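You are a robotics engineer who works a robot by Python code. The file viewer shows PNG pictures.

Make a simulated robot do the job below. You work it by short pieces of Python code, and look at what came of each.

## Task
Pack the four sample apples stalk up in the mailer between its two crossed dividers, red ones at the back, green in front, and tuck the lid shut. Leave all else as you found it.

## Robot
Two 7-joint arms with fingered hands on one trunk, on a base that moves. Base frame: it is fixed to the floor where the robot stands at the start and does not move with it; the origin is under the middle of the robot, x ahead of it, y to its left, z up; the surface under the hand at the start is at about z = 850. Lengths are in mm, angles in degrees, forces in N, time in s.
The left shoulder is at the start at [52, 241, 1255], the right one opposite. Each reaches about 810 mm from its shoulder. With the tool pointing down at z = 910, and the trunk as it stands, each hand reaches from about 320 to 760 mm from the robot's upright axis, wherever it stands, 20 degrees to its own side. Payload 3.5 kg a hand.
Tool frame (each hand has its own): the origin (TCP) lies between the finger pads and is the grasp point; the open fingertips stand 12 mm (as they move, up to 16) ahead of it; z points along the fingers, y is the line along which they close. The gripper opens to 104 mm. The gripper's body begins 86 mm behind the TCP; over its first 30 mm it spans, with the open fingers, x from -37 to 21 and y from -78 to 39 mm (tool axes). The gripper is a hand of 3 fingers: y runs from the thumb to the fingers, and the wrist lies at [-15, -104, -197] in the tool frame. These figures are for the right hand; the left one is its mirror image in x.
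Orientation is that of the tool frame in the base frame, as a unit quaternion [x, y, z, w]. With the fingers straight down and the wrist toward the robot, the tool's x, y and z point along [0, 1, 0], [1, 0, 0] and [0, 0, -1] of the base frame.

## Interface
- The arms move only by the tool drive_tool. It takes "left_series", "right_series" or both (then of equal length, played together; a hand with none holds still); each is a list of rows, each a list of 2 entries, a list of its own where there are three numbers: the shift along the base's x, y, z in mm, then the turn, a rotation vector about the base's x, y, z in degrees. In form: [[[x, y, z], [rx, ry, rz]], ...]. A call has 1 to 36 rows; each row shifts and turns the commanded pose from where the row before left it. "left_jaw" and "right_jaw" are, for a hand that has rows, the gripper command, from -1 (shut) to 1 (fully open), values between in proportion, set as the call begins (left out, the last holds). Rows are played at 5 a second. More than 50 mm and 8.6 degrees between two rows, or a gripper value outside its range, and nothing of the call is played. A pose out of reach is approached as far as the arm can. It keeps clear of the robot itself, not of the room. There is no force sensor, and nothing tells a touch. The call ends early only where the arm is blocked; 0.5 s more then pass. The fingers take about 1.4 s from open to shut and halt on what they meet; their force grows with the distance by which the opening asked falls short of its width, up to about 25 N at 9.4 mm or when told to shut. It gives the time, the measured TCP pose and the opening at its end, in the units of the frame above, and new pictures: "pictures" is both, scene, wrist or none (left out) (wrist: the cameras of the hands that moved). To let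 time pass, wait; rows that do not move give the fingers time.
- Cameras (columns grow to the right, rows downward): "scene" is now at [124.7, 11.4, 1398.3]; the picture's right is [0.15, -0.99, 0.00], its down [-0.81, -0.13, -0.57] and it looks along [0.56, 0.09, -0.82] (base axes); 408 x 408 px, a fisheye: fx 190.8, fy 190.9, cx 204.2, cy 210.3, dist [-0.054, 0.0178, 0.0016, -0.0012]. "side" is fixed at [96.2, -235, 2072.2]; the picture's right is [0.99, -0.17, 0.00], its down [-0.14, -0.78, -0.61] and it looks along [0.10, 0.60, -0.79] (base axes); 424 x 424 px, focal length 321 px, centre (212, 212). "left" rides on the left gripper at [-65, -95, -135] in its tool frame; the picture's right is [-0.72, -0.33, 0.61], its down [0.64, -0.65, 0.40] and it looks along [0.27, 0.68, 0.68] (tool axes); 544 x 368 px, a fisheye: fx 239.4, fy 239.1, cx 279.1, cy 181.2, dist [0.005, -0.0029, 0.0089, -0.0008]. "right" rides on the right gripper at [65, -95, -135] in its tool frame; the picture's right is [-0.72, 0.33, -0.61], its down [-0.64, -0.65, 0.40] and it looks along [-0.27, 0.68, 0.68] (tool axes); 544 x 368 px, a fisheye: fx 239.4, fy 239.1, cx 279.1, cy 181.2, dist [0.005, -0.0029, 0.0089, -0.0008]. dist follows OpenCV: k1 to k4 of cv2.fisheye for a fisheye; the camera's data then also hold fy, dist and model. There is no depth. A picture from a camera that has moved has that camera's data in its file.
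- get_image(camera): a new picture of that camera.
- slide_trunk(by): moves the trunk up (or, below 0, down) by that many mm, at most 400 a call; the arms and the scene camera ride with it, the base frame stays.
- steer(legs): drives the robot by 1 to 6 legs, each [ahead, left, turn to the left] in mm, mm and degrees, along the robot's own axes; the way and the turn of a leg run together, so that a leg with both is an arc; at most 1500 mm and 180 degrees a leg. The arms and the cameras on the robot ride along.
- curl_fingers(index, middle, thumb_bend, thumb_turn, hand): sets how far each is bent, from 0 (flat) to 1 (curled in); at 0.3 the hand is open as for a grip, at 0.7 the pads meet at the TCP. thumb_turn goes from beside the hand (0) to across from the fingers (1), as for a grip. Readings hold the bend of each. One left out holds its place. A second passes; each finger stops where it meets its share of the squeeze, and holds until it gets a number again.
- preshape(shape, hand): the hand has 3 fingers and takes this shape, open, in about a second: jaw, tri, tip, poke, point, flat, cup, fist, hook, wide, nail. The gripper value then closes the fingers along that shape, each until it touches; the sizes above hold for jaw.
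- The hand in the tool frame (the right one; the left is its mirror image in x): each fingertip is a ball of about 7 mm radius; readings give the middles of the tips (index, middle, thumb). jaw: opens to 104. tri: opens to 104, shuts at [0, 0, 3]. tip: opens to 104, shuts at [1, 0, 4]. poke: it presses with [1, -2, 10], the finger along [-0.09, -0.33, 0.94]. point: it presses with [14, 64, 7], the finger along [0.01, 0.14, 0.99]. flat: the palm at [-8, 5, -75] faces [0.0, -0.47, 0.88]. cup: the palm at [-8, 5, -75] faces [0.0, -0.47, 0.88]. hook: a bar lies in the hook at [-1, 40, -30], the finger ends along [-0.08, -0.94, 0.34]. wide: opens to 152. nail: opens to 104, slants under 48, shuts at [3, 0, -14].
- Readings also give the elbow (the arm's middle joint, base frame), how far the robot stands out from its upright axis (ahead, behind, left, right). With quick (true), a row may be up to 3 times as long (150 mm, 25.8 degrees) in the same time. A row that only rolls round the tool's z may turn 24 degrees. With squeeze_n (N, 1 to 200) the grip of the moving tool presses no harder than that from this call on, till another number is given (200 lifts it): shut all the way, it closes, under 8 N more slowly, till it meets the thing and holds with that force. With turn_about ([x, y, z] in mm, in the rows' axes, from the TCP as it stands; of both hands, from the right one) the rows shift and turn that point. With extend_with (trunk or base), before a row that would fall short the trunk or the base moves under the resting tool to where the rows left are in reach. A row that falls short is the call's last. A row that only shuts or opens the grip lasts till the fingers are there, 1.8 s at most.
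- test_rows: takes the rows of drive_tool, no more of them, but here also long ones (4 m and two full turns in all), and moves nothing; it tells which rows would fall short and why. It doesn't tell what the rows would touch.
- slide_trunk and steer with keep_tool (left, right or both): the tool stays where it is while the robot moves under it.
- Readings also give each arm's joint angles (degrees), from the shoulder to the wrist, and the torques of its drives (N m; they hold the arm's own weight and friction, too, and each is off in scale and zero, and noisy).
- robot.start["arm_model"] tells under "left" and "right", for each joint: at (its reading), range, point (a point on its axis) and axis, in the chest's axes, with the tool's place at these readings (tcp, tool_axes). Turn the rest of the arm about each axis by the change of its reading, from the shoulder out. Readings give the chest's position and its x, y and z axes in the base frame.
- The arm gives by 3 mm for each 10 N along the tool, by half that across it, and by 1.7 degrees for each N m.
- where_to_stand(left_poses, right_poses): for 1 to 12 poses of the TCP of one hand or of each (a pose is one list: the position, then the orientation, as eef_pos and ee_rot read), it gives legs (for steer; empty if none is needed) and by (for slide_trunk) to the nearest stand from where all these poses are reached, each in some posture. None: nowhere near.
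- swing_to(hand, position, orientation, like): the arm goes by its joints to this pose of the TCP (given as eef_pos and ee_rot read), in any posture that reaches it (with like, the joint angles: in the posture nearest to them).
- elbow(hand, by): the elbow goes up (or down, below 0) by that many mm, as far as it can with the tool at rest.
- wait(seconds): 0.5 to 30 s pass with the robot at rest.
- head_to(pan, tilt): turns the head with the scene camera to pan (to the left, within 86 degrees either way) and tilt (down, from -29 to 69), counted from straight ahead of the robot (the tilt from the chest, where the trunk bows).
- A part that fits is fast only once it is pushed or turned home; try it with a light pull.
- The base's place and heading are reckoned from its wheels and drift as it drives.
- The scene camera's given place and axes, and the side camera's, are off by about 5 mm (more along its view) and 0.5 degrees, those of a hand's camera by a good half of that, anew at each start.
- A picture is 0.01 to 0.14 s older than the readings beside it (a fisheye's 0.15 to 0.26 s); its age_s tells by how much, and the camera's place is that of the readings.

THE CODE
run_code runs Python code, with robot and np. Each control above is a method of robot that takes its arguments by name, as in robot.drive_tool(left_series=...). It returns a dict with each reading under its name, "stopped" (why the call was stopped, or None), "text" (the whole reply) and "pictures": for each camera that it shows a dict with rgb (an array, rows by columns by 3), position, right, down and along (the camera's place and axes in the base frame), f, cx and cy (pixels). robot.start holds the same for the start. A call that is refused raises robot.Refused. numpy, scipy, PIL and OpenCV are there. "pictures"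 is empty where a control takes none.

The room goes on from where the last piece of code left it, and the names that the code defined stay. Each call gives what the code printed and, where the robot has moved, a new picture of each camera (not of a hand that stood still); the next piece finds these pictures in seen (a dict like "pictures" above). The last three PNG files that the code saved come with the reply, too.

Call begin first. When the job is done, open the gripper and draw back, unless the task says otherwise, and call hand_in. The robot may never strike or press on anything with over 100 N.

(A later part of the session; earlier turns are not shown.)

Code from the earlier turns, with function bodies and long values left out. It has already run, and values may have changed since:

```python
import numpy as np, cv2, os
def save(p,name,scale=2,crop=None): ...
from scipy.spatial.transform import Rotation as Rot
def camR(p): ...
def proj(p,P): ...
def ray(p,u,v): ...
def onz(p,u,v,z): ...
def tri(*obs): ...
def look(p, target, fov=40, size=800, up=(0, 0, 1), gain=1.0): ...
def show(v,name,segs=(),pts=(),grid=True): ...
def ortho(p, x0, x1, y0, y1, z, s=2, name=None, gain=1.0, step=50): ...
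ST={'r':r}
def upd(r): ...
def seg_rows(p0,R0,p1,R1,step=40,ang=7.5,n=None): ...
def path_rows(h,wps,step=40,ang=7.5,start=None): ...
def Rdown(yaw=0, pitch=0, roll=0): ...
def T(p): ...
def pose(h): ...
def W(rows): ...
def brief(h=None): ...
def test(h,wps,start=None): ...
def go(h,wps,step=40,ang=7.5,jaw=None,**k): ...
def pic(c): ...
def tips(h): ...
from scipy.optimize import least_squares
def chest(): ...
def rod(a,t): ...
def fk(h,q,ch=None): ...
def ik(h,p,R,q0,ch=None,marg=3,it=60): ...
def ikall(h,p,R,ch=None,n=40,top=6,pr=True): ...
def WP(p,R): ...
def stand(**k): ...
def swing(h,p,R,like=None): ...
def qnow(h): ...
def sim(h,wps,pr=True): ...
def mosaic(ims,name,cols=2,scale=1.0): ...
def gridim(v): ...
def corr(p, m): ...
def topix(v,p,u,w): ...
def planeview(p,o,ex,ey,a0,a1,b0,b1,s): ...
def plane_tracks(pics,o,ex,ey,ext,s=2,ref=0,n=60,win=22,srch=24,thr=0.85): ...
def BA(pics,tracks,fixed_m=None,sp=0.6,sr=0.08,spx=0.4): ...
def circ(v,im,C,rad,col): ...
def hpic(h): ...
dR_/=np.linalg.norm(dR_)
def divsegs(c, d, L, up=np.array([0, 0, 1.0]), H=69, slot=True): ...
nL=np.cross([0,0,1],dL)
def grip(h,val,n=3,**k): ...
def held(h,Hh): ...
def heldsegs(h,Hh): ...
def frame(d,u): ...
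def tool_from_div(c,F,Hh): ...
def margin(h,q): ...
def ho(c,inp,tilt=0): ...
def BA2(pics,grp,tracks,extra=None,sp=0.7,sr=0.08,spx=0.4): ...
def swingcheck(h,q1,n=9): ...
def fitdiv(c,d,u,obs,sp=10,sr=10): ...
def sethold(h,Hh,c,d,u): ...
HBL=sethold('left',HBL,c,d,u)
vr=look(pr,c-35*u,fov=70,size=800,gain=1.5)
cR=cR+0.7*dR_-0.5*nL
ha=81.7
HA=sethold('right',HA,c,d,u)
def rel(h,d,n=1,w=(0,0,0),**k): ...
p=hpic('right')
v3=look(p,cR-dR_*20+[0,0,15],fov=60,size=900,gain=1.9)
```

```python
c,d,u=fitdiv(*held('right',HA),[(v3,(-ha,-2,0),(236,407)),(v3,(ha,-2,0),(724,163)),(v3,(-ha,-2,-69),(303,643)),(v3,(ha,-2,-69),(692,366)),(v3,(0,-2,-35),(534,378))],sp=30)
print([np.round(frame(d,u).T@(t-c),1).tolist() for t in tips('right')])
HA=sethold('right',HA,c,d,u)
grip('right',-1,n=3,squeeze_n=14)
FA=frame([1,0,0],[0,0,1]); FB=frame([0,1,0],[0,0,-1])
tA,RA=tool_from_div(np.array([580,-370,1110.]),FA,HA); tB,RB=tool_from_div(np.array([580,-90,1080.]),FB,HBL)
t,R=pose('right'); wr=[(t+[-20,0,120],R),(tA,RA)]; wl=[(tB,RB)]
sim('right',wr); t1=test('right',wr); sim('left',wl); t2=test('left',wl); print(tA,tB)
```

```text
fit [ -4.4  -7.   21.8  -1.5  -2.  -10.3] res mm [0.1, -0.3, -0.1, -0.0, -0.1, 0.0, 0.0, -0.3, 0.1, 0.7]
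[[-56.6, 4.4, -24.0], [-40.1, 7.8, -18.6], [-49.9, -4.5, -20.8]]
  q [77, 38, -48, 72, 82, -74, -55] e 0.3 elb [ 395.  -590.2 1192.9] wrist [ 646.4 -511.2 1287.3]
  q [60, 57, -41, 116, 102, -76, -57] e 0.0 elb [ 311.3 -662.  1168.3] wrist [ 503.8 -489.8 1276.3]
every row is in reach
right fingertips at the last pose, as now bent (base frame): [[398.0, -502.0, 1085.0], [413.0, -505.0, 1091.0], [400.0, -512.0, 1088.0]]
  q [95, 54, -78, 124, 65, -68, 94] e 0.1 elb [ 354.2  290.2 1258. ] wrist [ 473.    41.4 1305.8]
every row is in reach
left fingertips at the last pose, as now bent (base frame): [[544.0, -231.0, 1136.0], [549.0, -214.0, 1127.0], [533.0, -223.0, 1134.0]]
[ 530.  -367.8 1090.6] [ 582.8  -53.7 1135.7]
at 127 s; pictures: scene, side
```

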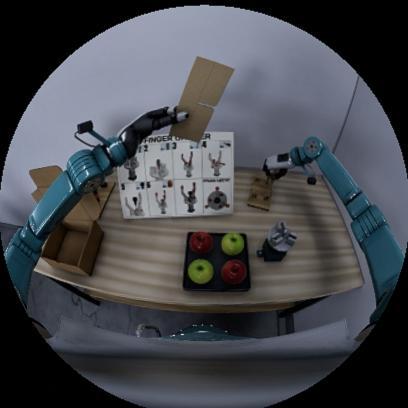

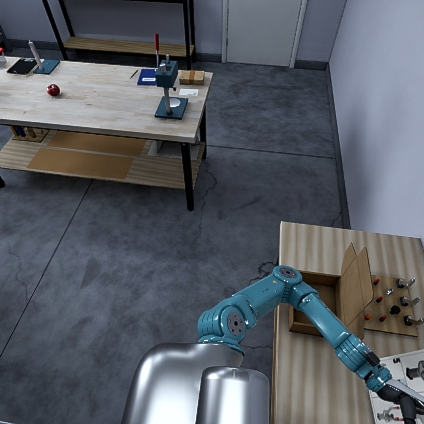

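```python
go('right',wr,step=25,ang=5); go('left',wl,step=25,ang=5); brief()
r=upd(robot.steer(legs=[[-135,0,0]])); brief()
ps=pic('side'); show(look(ps,[450,100,1000],fov=45,up=(0,1,0),gain=1.2),'a.png')
```

```text
err [2.3 0.6 0.2]
err [-1.8 -2.1 -1.3]
left [ 581.   -55.8 1134.4] y [0.986, 0.15, -0.067] z [0.017, -0.503, -0.864] w 0.1 q [91.8, 53.7, -75.6, 124.0, 64.8, -69.6, 93.3] elb [ 351.5  289.9 1250.1]
right [ 532.5 -367.3 1090.8] y [-0.203, 0.978, 0.053] z [0.305, 0.115, -0.945] w 0.3 q [60.7, 57.2, -41.9, 114.6, 102.7, -75.4, -58.3] elb [ 309.4 -665.3 1171.2]
t 133.5 base [  99.  -177.9] -0.1 chest [ 132.  -177.  1256.3]
left [ 441.6  -53.5 1135.6] y [0.986, 0.15, -0.067] z [0.017, -0.503, -0.864] w 0.1 q [91.8, 53.7, -75.6, 124.0, 64.8, -69.6, 93.3] elb [ 216.7  290.9 1250.3]
right [ 392.8 -368.6 1091.1] y [-0.203, 0.978, 0.053] z [0.307, 0.115, -0.945] w 0.3 q [60.7, 57.2, -41.9, 114.6, 102.7, -75.4, -58.3] elb [ 175.8 -661.6 1169.8]
t 135.1 base [ -37.5 -176.4] -0.4 chest [  -6.9 -176.6 1256.2]
at 135 s; pictures: scene, right, left, side, a.png
```

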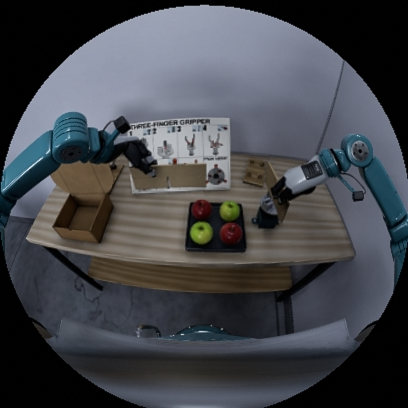

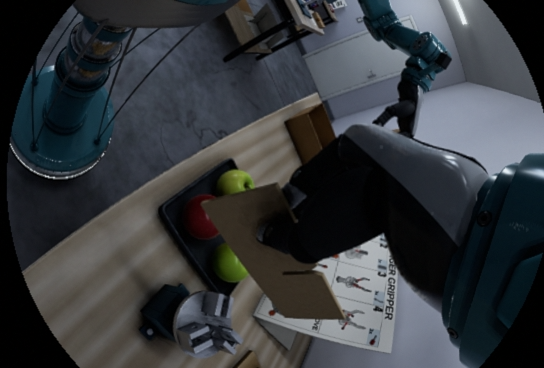

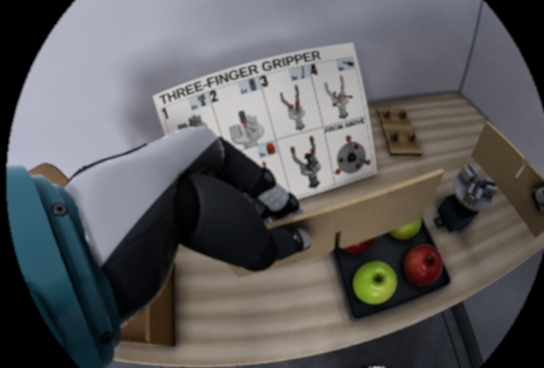

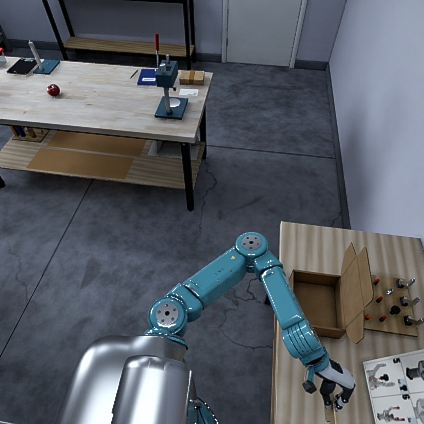

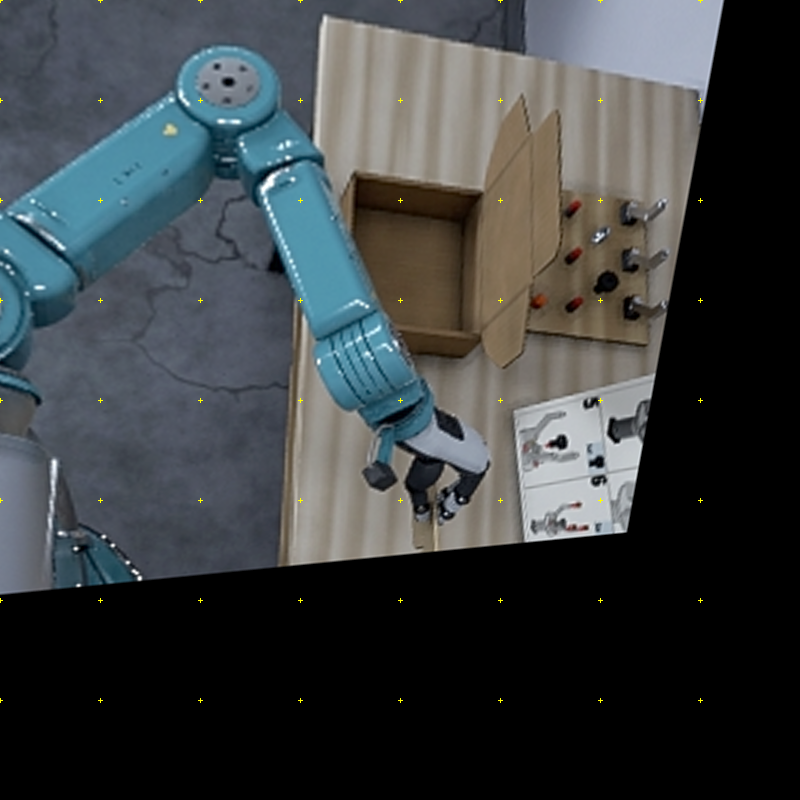

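```python
r=upd(robot.steer(legs=[[0,470,0.4]])); upd(robot.wait(seconds=0.5)); brief()
pl=hpic('left'); pr=hpic('right')
BOX=dict(c=np.array([489,312,933.]),yaw=-1.8,hx=87.5,hy=98)
def bpt(x,y,z=0):
    return BOX['c']+Rot.from_euler('z',BOX['yaw'],degrees=True).apply([x,y,z])
def boxsegs(floor=False):
    a,b=BOX['hx'],BOX['hy']; C=[(-a,-b),(-a,b),(a,b),(a,-b)]
    s=[(bpt(*C[i]),bpt(*C[(i+1)%4])) for i in range(4)]
    if floor: s+=[(bpt(*C[i],-80),bpt(*C[(i+1)%4],-80)) for i in range(4)]
    return s
vl=look(pl,[480,330,980],fov=80,size=900,gain=1.3); show(vl,'a.png',segs=boxsegs()+heldsegs('left',HBL))
```

```text
left [ 440.5  432.5 1134.3] y [0.986, 0.155, -0.069] z [0.019, -0.503, -0.864] w 0.1 q [91.8, 53.7, -75.6, 124.0, 64.8, -69.6, 93.3] elb [ 215.4  776.2 1251.4]
right [ 391.7  119.8 1089.4] y [-0.205, 0.977, 0.057] z [0.304, 0.119, -0.945] w 0.3 q [60.6, 57.2, -41.9, 114.6, 102.7, -75.4, -58.3] elb [ 172.6 -175.1 1171.6]
t 138.5 base [-39.7 306.2] 0.0 chest [  -8.   308.  1256.7]
at 138 s; pictures: scene, right, left, side, a.png
```

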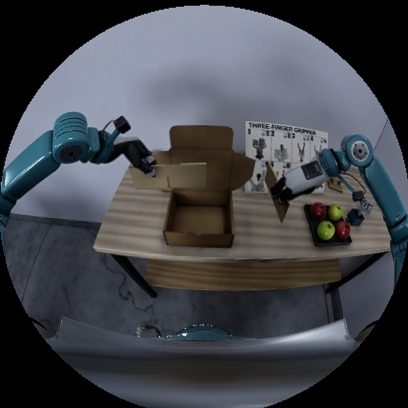

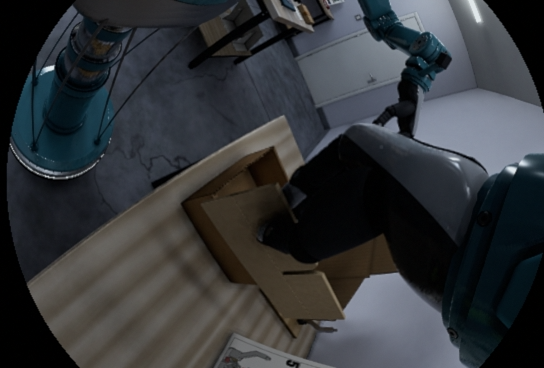

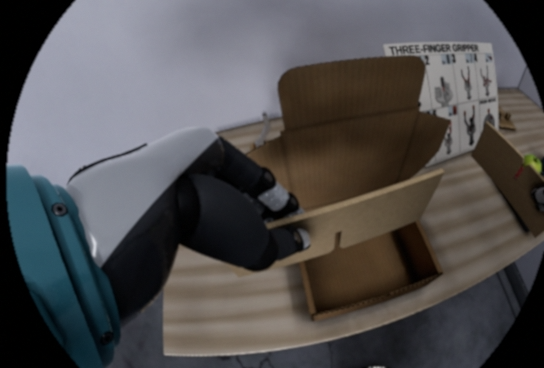

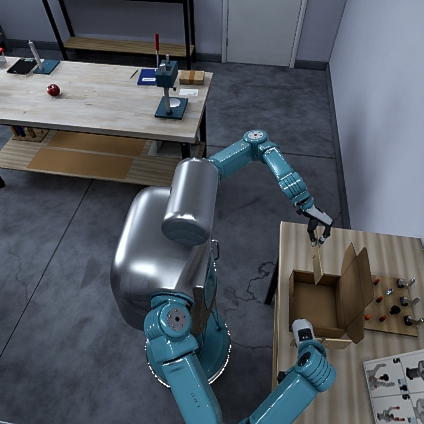

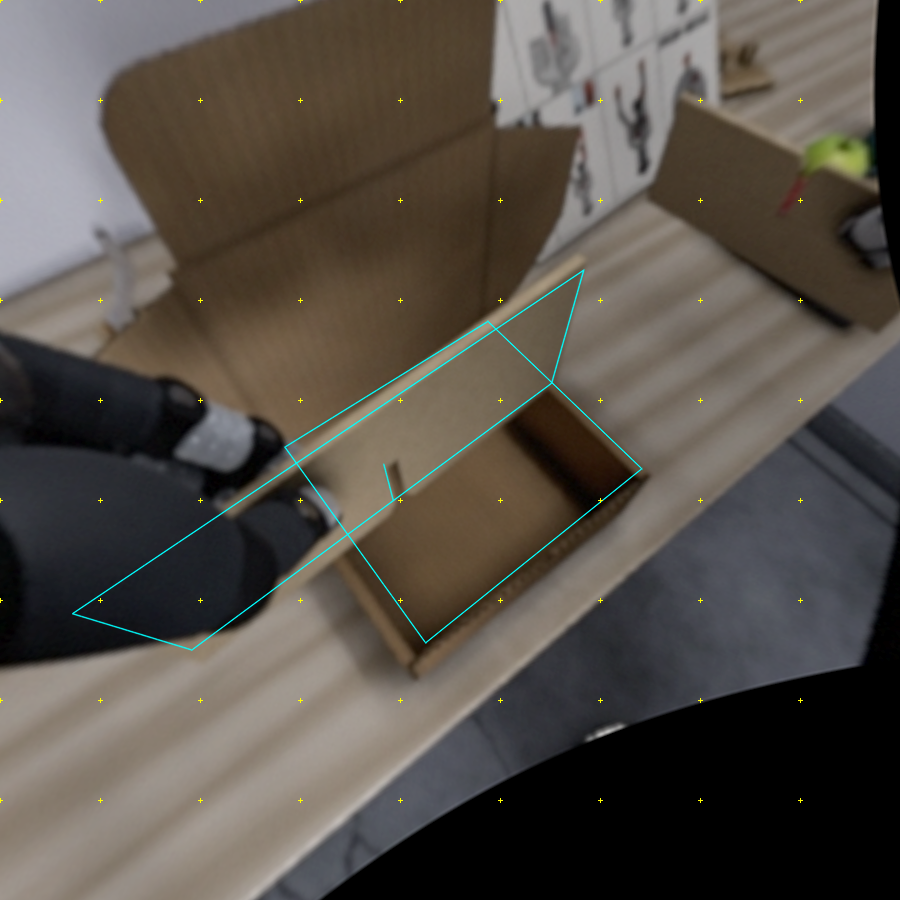

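```python
t,R=pose('left'); go('left',[([420,560,1070],R)],step=25); upd(robot.wait(seconds=0.5)); brief('left')
pl1=hpic('left'); vl1=look(pl1,[480,320,940],fov=65,size=900,gain=1.4); show(vl1,'a.png',segs=boxsegs())
go('left',[([420,450,1200],R)],step=25); upd(robot.wait(seconds=0.5))
pl2=hpic('left'); vl2=look(pl2,[480,320,940],fov=50,size=900,gain=1.4); show(vl2,'b.png',segs=boxsegs())
pr1=hpic('right'); vr1=look(pr1,[470,290,960],fov=70,size=900,gain=1.7); show(vr1,'c.png',segs=boxsegs()+heldsegs('right',HA))
```

```text
err [-0.1 -1.4 -1.5]
left [ 420.   558.6 1068.9] y [0.986, 0.155, -0.069] z [0.019, -0.503, -0.864] w 0.1 q [79.8, 78.3, -76.4, 125.5, 69.2, -50.7, 73.1] elb [  99.9  838.2 1239.1]
t 140.8 base [-39.7 306.3] 0.0 chest [  -7.9  308.2 1256.7]
err [ 1.1  1.9 -0.6]
at 143 s; pictures: scene, left, side, a.png, b.png, c.png
```

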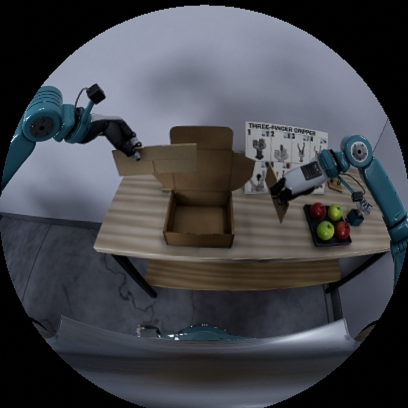

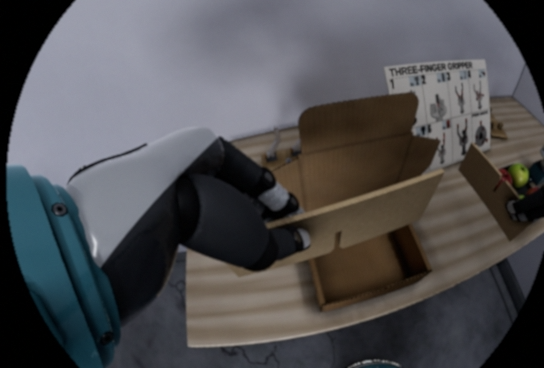

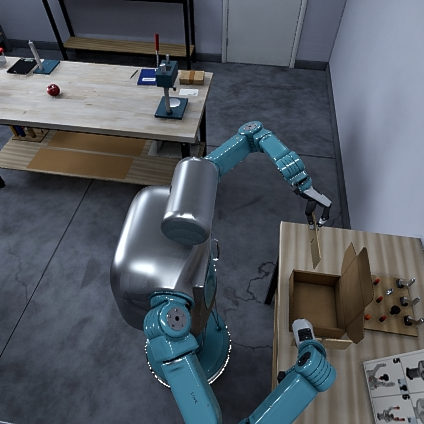

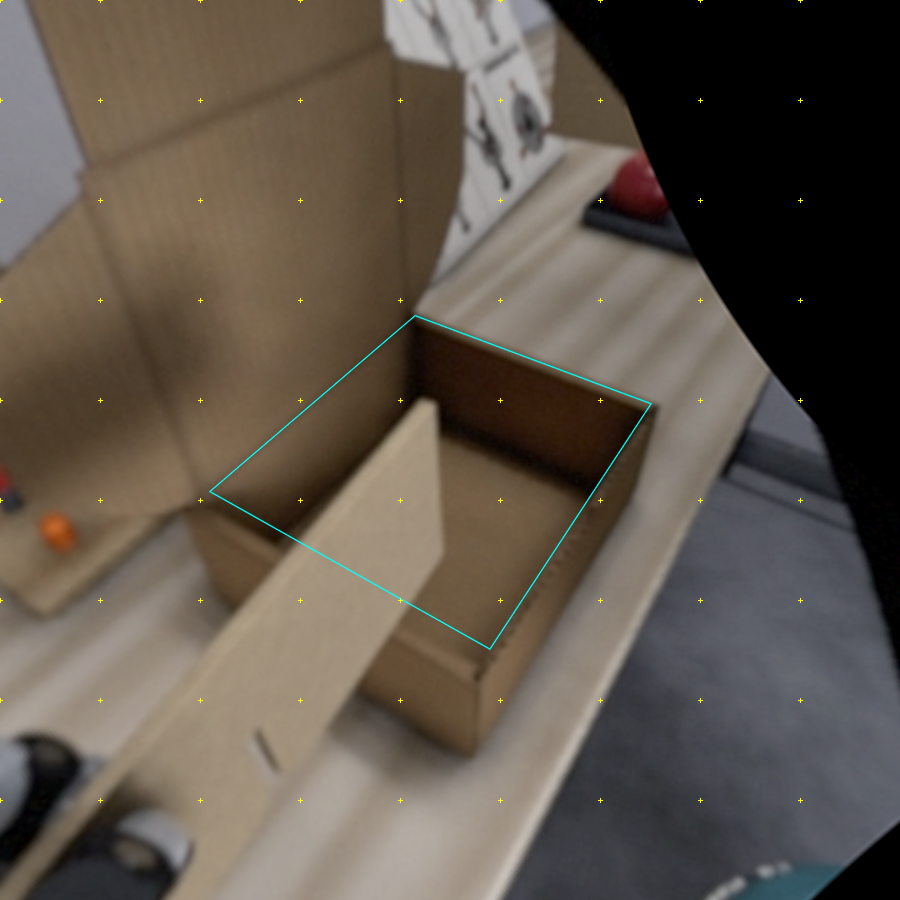

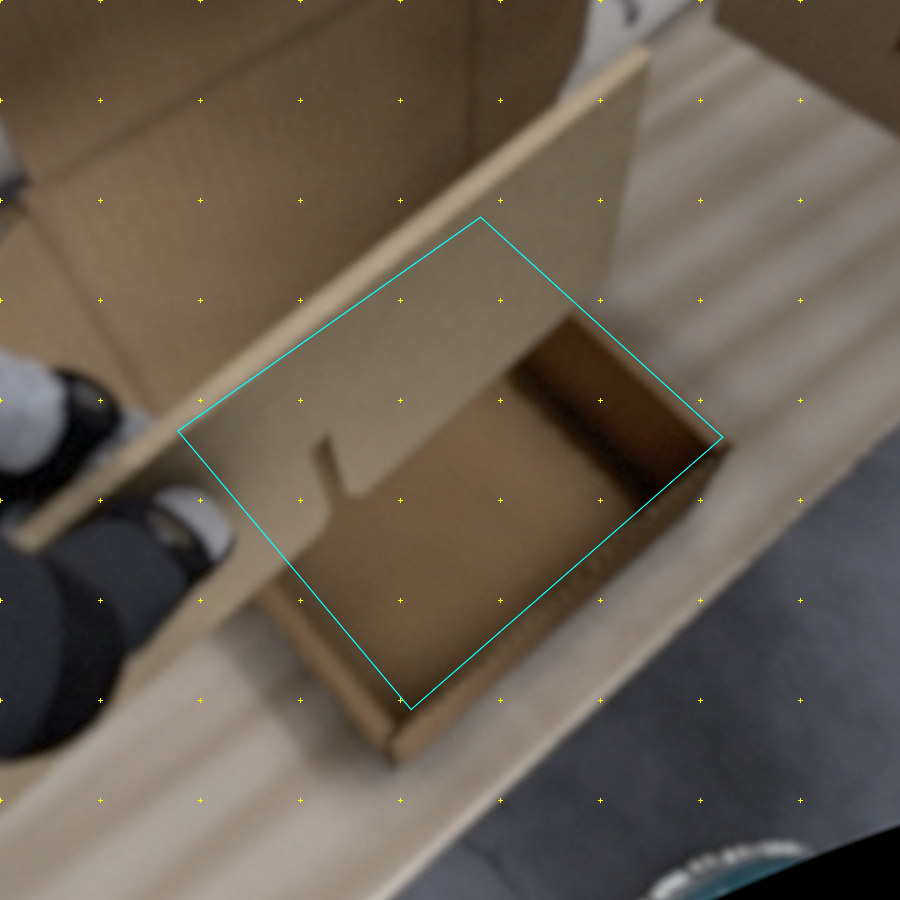

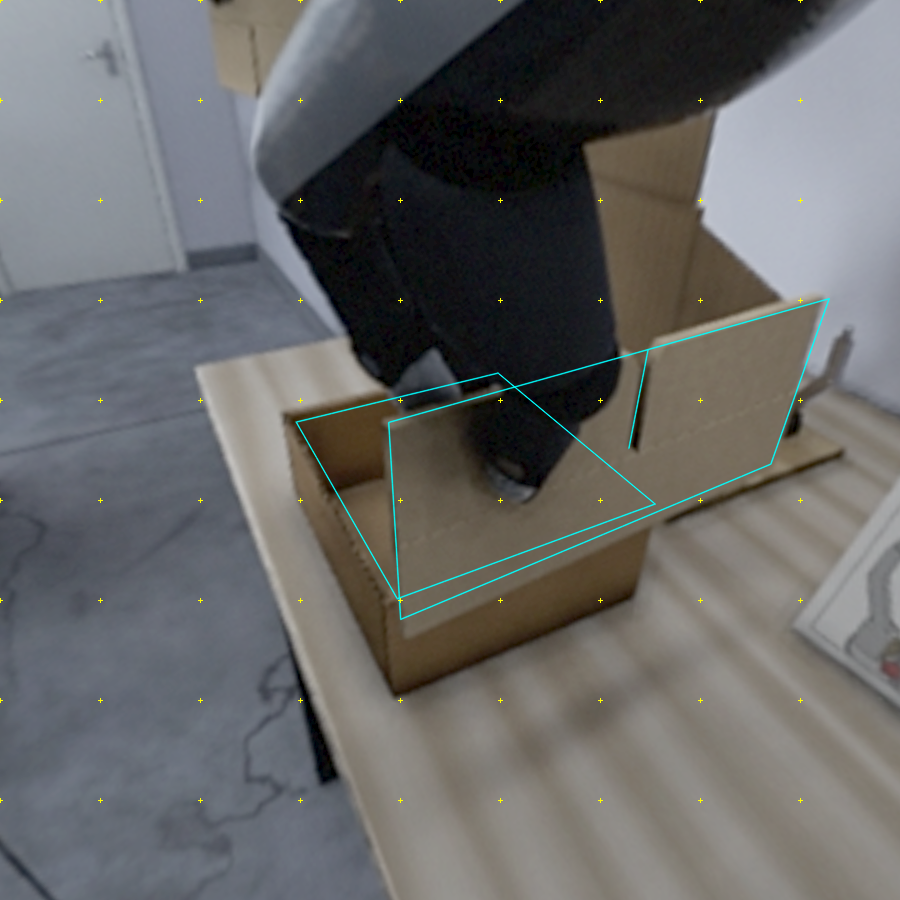

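```python
def fitbox(obs,dims=False):
    def f(x):
        R=Rot.from_euler('z',x[3],degrees=True); res=[x[4:]/(3 if dims else 0.01),[(x[2]-933)/2]]
        for v,m,uv in obs:
            m=np.array(m,float); m=m+[np.sign(m[0])*x[4],np.sign(m[1])*x[5],x[6]*(m[2]<-40)]
            P=x[:3]+R.apply(m); dist=np.linalg.norm(P-v['position']); res.append((proj(v,P)-uv)*dist/v['f'])
        return np.concatenate(res)
    s=least_squares(f,np.r_[BOX['c'],BOX['yaw'],0,0,0],loss='soft_l1'); print('box',s.x,'res',np.round(s.fun[4:],1).tolist())
    BOX['c']=s.x[:3]; BOX['yaw']=s.x[3]
ox,oy=90.5,107
fitbox([(vl1,(-ox,oy,0),(478,680)),(vl1,(-ox,-oy,0),(659,408)),(vl1,(ox-2,oy,0),(190,512)),(vl1,(-ox,oy,-83),(472,755)),
(vl2,(-ox,oy,0),(387,750)),(vl2,(-ox,-oy,0),(733,447)),(vl2,(-ox,oy,-83),(397,768)),
(vr1,(-ox,oy,0),(283,412)),(vr1,(-ox,-oy,0),(386,603)),(vr1,(-ox,-oy,-83),(395,695)),(vr1,(ox,-oy,-83),(634,598)),(vl,(-ox,oy,0),(410,667)),(vl,(-ox,-oy,0),(650,477))],dims=True)
c,d,u=fitdiv(*held('right',HA),[(vr1,(-ha,-2,0),(391,425)),(vr1,(ha,-2,0),(827,301)),(vr1,(-ha,-2,-69),(407,638)),(vr1,(ha,-2,-69),(771,472)),(vr1,(0,-2,-35),(636,449))],sp=3,sr=3)
print([np.round(frame(d,u).T@(t-c),1).tolist() for t in tips('right')])
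HA=sethold('right',HA,c,d,u)
# look at each held divider with the other hand's camera
cb,db,ub=held('left',HBL)
show(look(pl2,c-35*u,fov=30,size=800,gain=1.4),'a.png',segs=heldsegs('right',HA))
vb=look(pl2,cb-35*ub,fov=75,size=900,gain=1.3); show(vb,'b.png',segs=heldsegs('left',HBL))
ps=pic('scene'); vs=look(ps,[440,300,1100],fov=70,size=1000,gain=1.3); show(vs,'c.png',segs=heldsegs('left',HBL)+heldsegs('right',HA)+boxsegs())
```

```text
box [486.1 319.5 932.7  -2.3  -0.6  -0.5   2.4] res [0.4, 1.8, 1.2, -0.5, 0.4, -0.7, 1.3, 1.6, -0.1, -2.5, -0.2, -0.5, -0.3, 0.3, 0.9, 0.7, -0.3, 0.1, -1.2, 0.9, -0.3, -1.5, -1.6, -0.5, -1.4, -1.8]
fit [-1.3 -1.4  1.5 -2.5  1.4  2.2] res mm [0.8, -0.5, -0.3, -0.3, -0.5, -0.4, 0.5, -0.6, -0.4, 1.8]
[[-52.6, 9.3, -26.2], [-37.1, 11.0, -20.7], [-45.6, 0.2, -24.3]]
at 143 s; pictures: a.png, b.png, c.png
```

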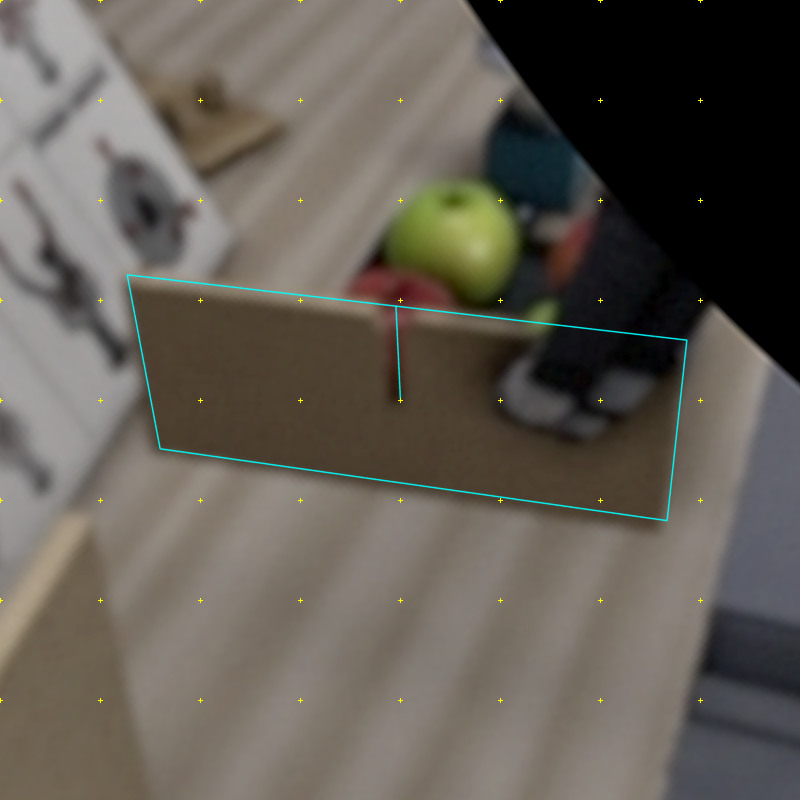

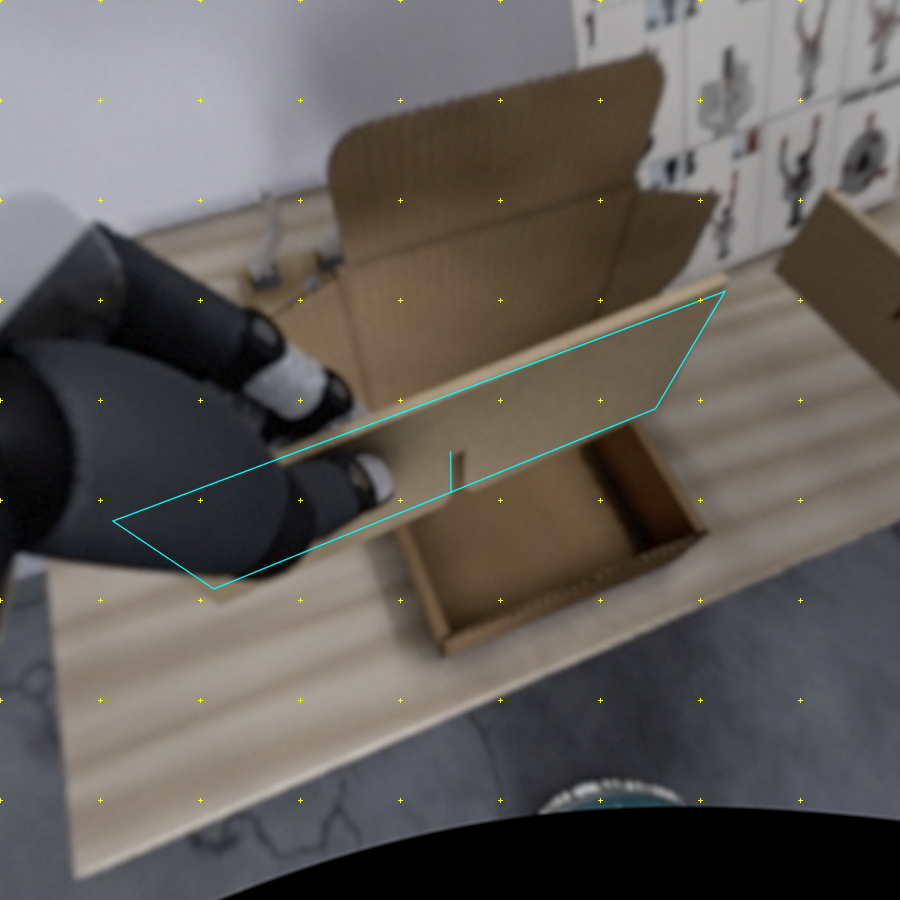

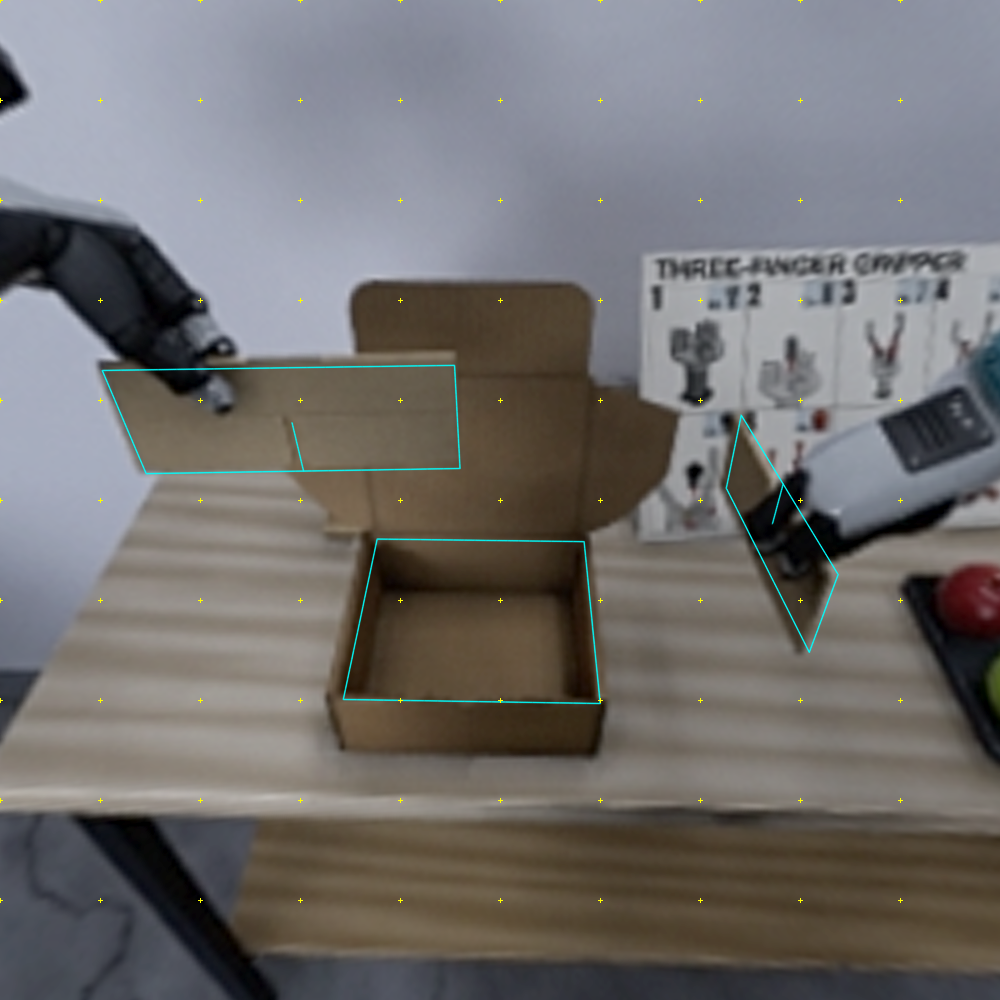

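```python
va_=look(pl2,c-35*u,fov=30,size=800,gain=1.4)
def fitdiv2(h,Hh,obs,H=70.5,freeH=False,sp=5,sr=5):
    c,d,u=held(h,Hh); F0=frame(d,u); tp=tips(h); L=Hh['L']/2
    def f(x):
        F=Rot.from_rotvec(np.radians(x[3:6])).as_matrix()@F0; res=[x[:3]/sp,x[3:6]/sr,[x[6]/(3 if freeH else 0.01)]]
        nn=(tp-c-x[:3])@F[:,1]; res.append([(nn[:2].mean()+nn[2])/2/1.0])
        for v,m,uv in obs:
            P=c+x[:3]+F@np.array([m[0]*L,m[1],-m[2]*(H+x[6])]); dist=np.linalg.norm(P-v['position'])
            res.append((proj(v,P)-uv)*dist/v['f']/0.7)
        return np.concatenate(res)
    s=least_squares(f,np.zeros(7),loss='soft_l1'); F=Rot.from_rotvec(np.radians(s.x[3:6])).as_matrix()@F0
    print('fit',s.x,'res mm',np.round(s.fun[7:]*0.7,1).tolist())
    c=c+s.x[:3]; print('tips',[np.round(F.T@(t-c),1).tolist() for t in tp])
    return sethold(h,Hh,c,F[:,0],F[:,2])
HA=fitdiv2('right',HA,[(vr1,(-1,-2,0),(391,425)),(vr1,(1,-2,0),(827,301)),(vr1,(-1,-2,1),(407,638)),(vr1,(1,-2,1),(771,472)),(vr1,(0,-2,.5),(636,449)),
 (va_,(1,2,0),(129,286)),(va_,(1,2,1),(163,455)),(va_,(-1,2,1),(661,531)),(va_,(0,2,.5),(395,402))],freeH=True)
HBL=fitdiv2('left',HBL,[(vb,(-1,-2,1),(729,282)),(vb,(-1,-2,0),(656,409)),(vb,(1,-2,0),(219,603)),(vb,(0,-2,.5),(458,454))],sp=2,sr=2)
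def divsegs(c,d,L,up=np.array([0,0,1.]),H=70.5,slot=True):
    a=c-d*L/2; b=c+d*L/2
    return [(a,b),(a,a-up*H),(b,b-up*H),(a-up*H,b-up*H),(c,c-up*H/2)]
def RB_(): return Rot.from_euler('z',BOX['yaw'],degrees=True).as_matrix()
tA,RA=tool_from_div(bpt(0,0,-80+70.5),RB_()@FA,HA)
wr=[(tA+[-50,-80,150],RA),(tA+[-30,0,120],RA),(tA+[0,0,100],RA)]
sim('right',wr+[(tA,RA)]); t1=test('right',wr+[(tA,RA)]); print(tA,RA.as_matrix().round(2).tolist())
```

```text
fit [ 0.2  0.7 -0.7 -0.1 -0.2 -0.4 -0.9] res mm [3.0, 0.5, -0.2, -0.4, 0.0, -0.5, -0.2, 0.5, 0.1, -0.7, 1.8, -1.7, -1.9, -2.3, -0.2, 0.7, -0.1, 0.5, 1.4]
tips [[-53.0, 8.3, -25.3], [-37.5, 10.1, -19.9], [-45.9, -0.8, -23.5]]
fit [-1.2 -1.   0.5  0.8  1.5  1.9  0. ] res mm [1.5, -0.5, 0.4, 0.4, -0.2, -0.0, -0.3, -0.2, -0.4]
tips [[28.1, 8.0, -55.5], [45.2, 10.1, -46.9], [34.4, -4.8, -54.1]]
  q [60, 40, -53, 120, 78, -67, -36] e 0.0 elb [ 223.  -110.3 1132.3] wrist [ 348.8  119.1 1231.7]
  q [61, 26, -60, 109, 68, -65, -33] e 0.2 elb [ 255.3  -41.1 1113.5] wrist [ 368.6  199.2 1201.7]
  q [61, 24, -60, 100, 70, -62, -40] e 0.1 elb [ 257.5  -31.8 1110.5] wrist [ 398.8  199.1 1181.6]
  q [52, 23, -64, 92, 66, -51, -50] e 0.2 elb [ 232.   -25.7 1071.5] wrist [ 398.6  199.1 1081.6]
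every row is in reach
right fingertips at the last pose, as now bent (base frame): [[511.0, 188.0, 900.0], [525.0, 185.0, 905.0], [513.0, 177.0, 901.0]]
[438.1 326.8 902.2] [[-0.93, -0.13, 0.34], [-0.09, 0.99, 0.13], [-0.35, 0.09, -0.93]]
at 143 s; pictures: scene, side
```

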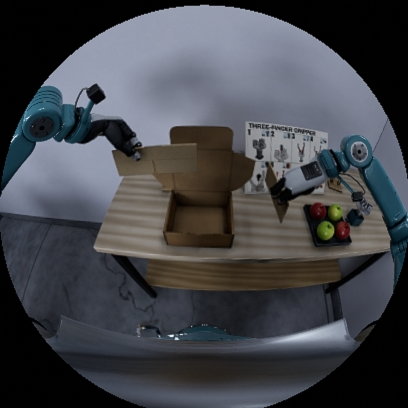

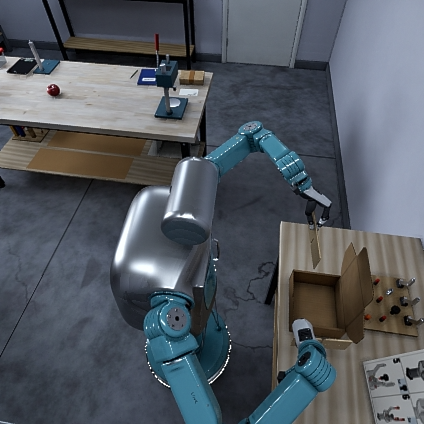

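```python
t,R=pose('left'); go('left',[([430,570,1130],R)],step=25)
t,R=pose('right')
go('right',[([390,240,1070],RA),(tA+[-35,0,120],RA),(tA+[0,0,95],RA,10)],step=25); upd(robot.wait(seconds=0.5)); brief()
def views3(tgt,fl=55,fr=70,segs=None,size=900):
    global pl,pr,vl,vr
    pl=hpic('left'); pr=hpic('right')
    if segs is None: segs=[]
    vl=look(pl,tgt,fov=fl,size=size,gain=1.5); show(vl,'a.png',segs=segs)
    vr=look(pr,tgt,fov=fr,size=size,gain=1.8); show(vr,'b.png',segs=segs)
views3(bpt(0,0,20),fl=45,fr=80,segs=boxsegs()+heldsegs('right',HA))
ps=pic('scene'); vs=look(ps,bpt(0,0,20),fov=35,size=900,gain=1.5); show(vs,'c.png',segs=heldsegs('right',HA)+boxsegs())
```

```text
err [-0.3 -2.3  1.6]
left [ 430.9  569.2 1131.2] y [0.985, 0.155, -0.07] z [0.017, -0.503, -0.864] w 0.1 q [85.5, 77.0, -70.4, 121.6, 79.7, -59.0, 67.3] elb [ 108.2  837.5 1252.5]
right [437.8 324.5 998.8] y [-0.128, 0.987, 0.095] z [0.339, 0.134, -0.931] w 0.3 q [60.5, 24.1, -59.9, 100.5, 69.6, -61.8, -41.0] elb [ 253.9  -33.2 1108.4]
t 149.1 base [-39.7 306.3] 0.0 chest [  -8.5  307.5 1259.6]
at 149 s; pictures: scene, right, left, side, a.png, b.png, c.png
```

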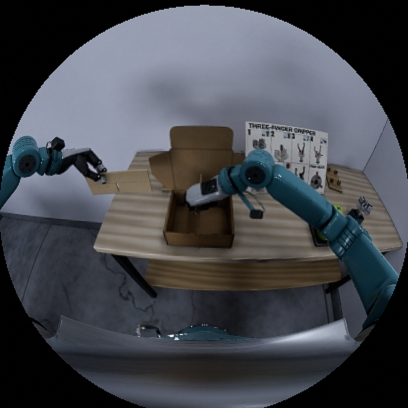

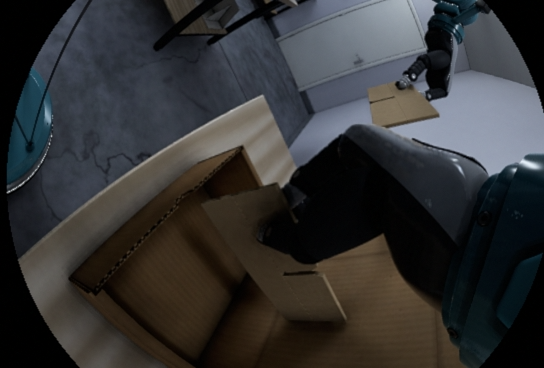

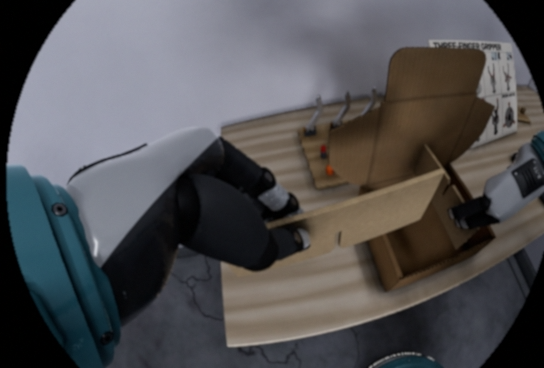

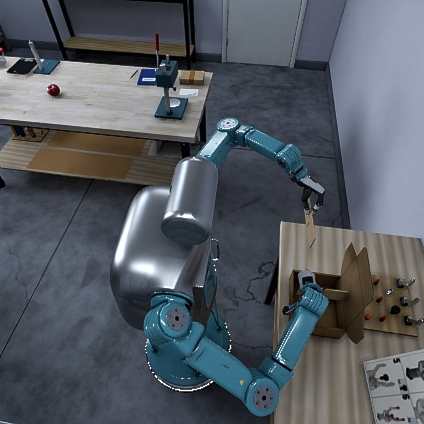

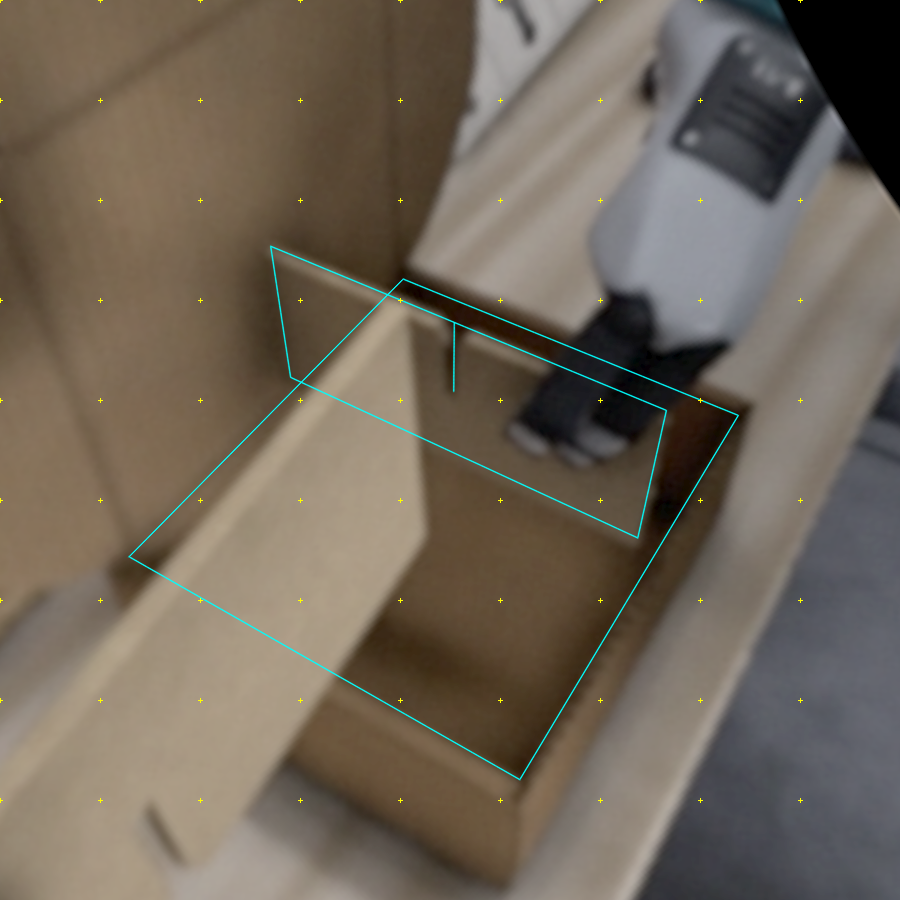

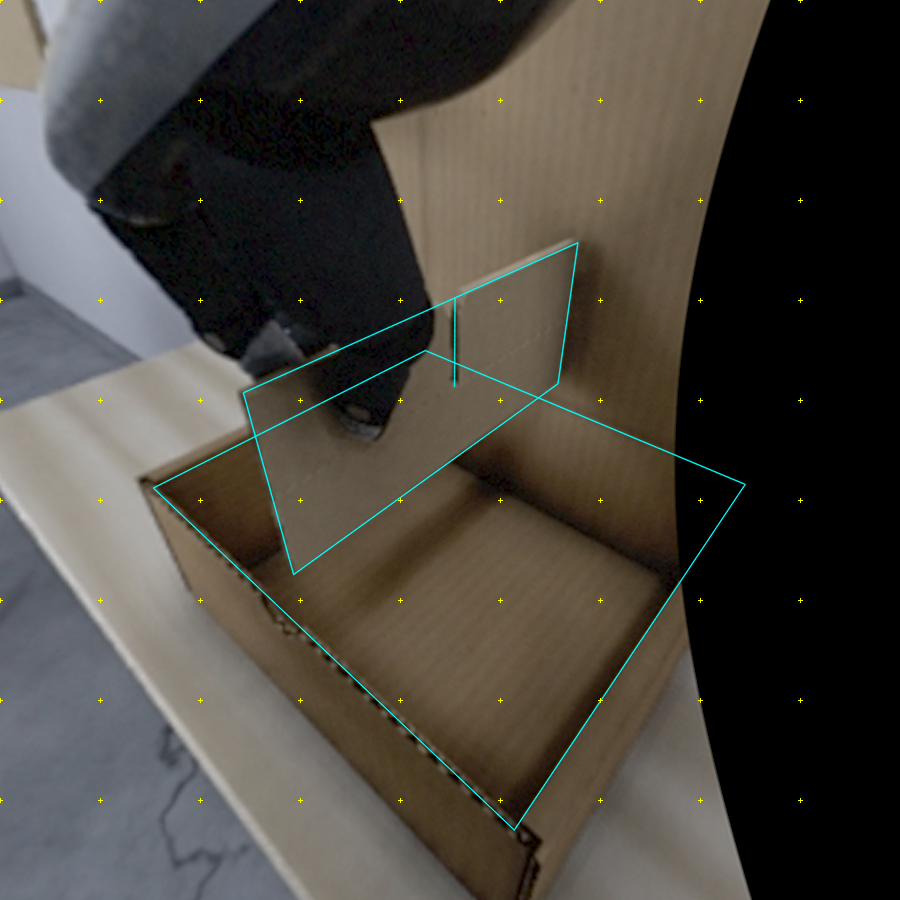

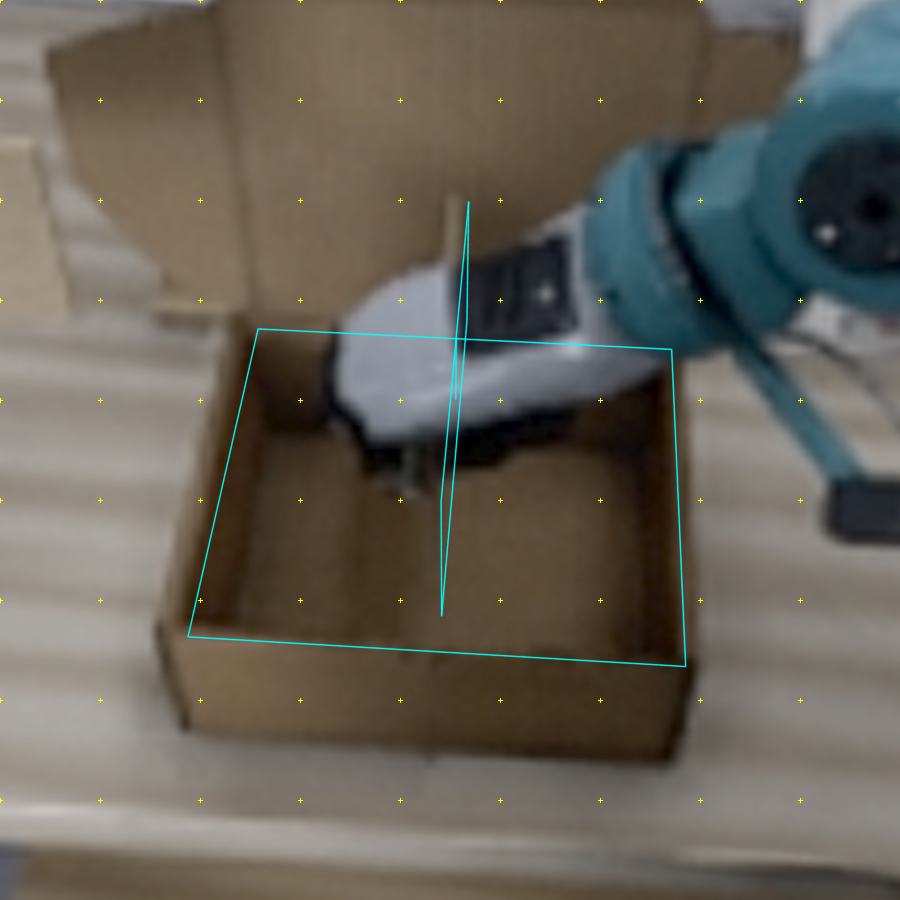

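```python
c,d,u=held('right',HA); print('bottom z',c[2]-70.5)
rel('right',[0,0,-30],6); print(pose('right')[0])
rel('right',[0,0,-52],8); upd(robot.wait(seconds=0.5)); print(pose('right')[0],held('right',HA)[0][2]-70.5)
views3(bpt(0,0,-20),fl=45,fr=90,segs=boxsegs()+heldsegs('right',HA))
```

```text
bottom z 949.4330708066138
[438.  325.3 969.7]
[438.8 325.  917.3] 867.9434564030556
at 153 s; pictures: scene, right, side, a.png, b.png
```

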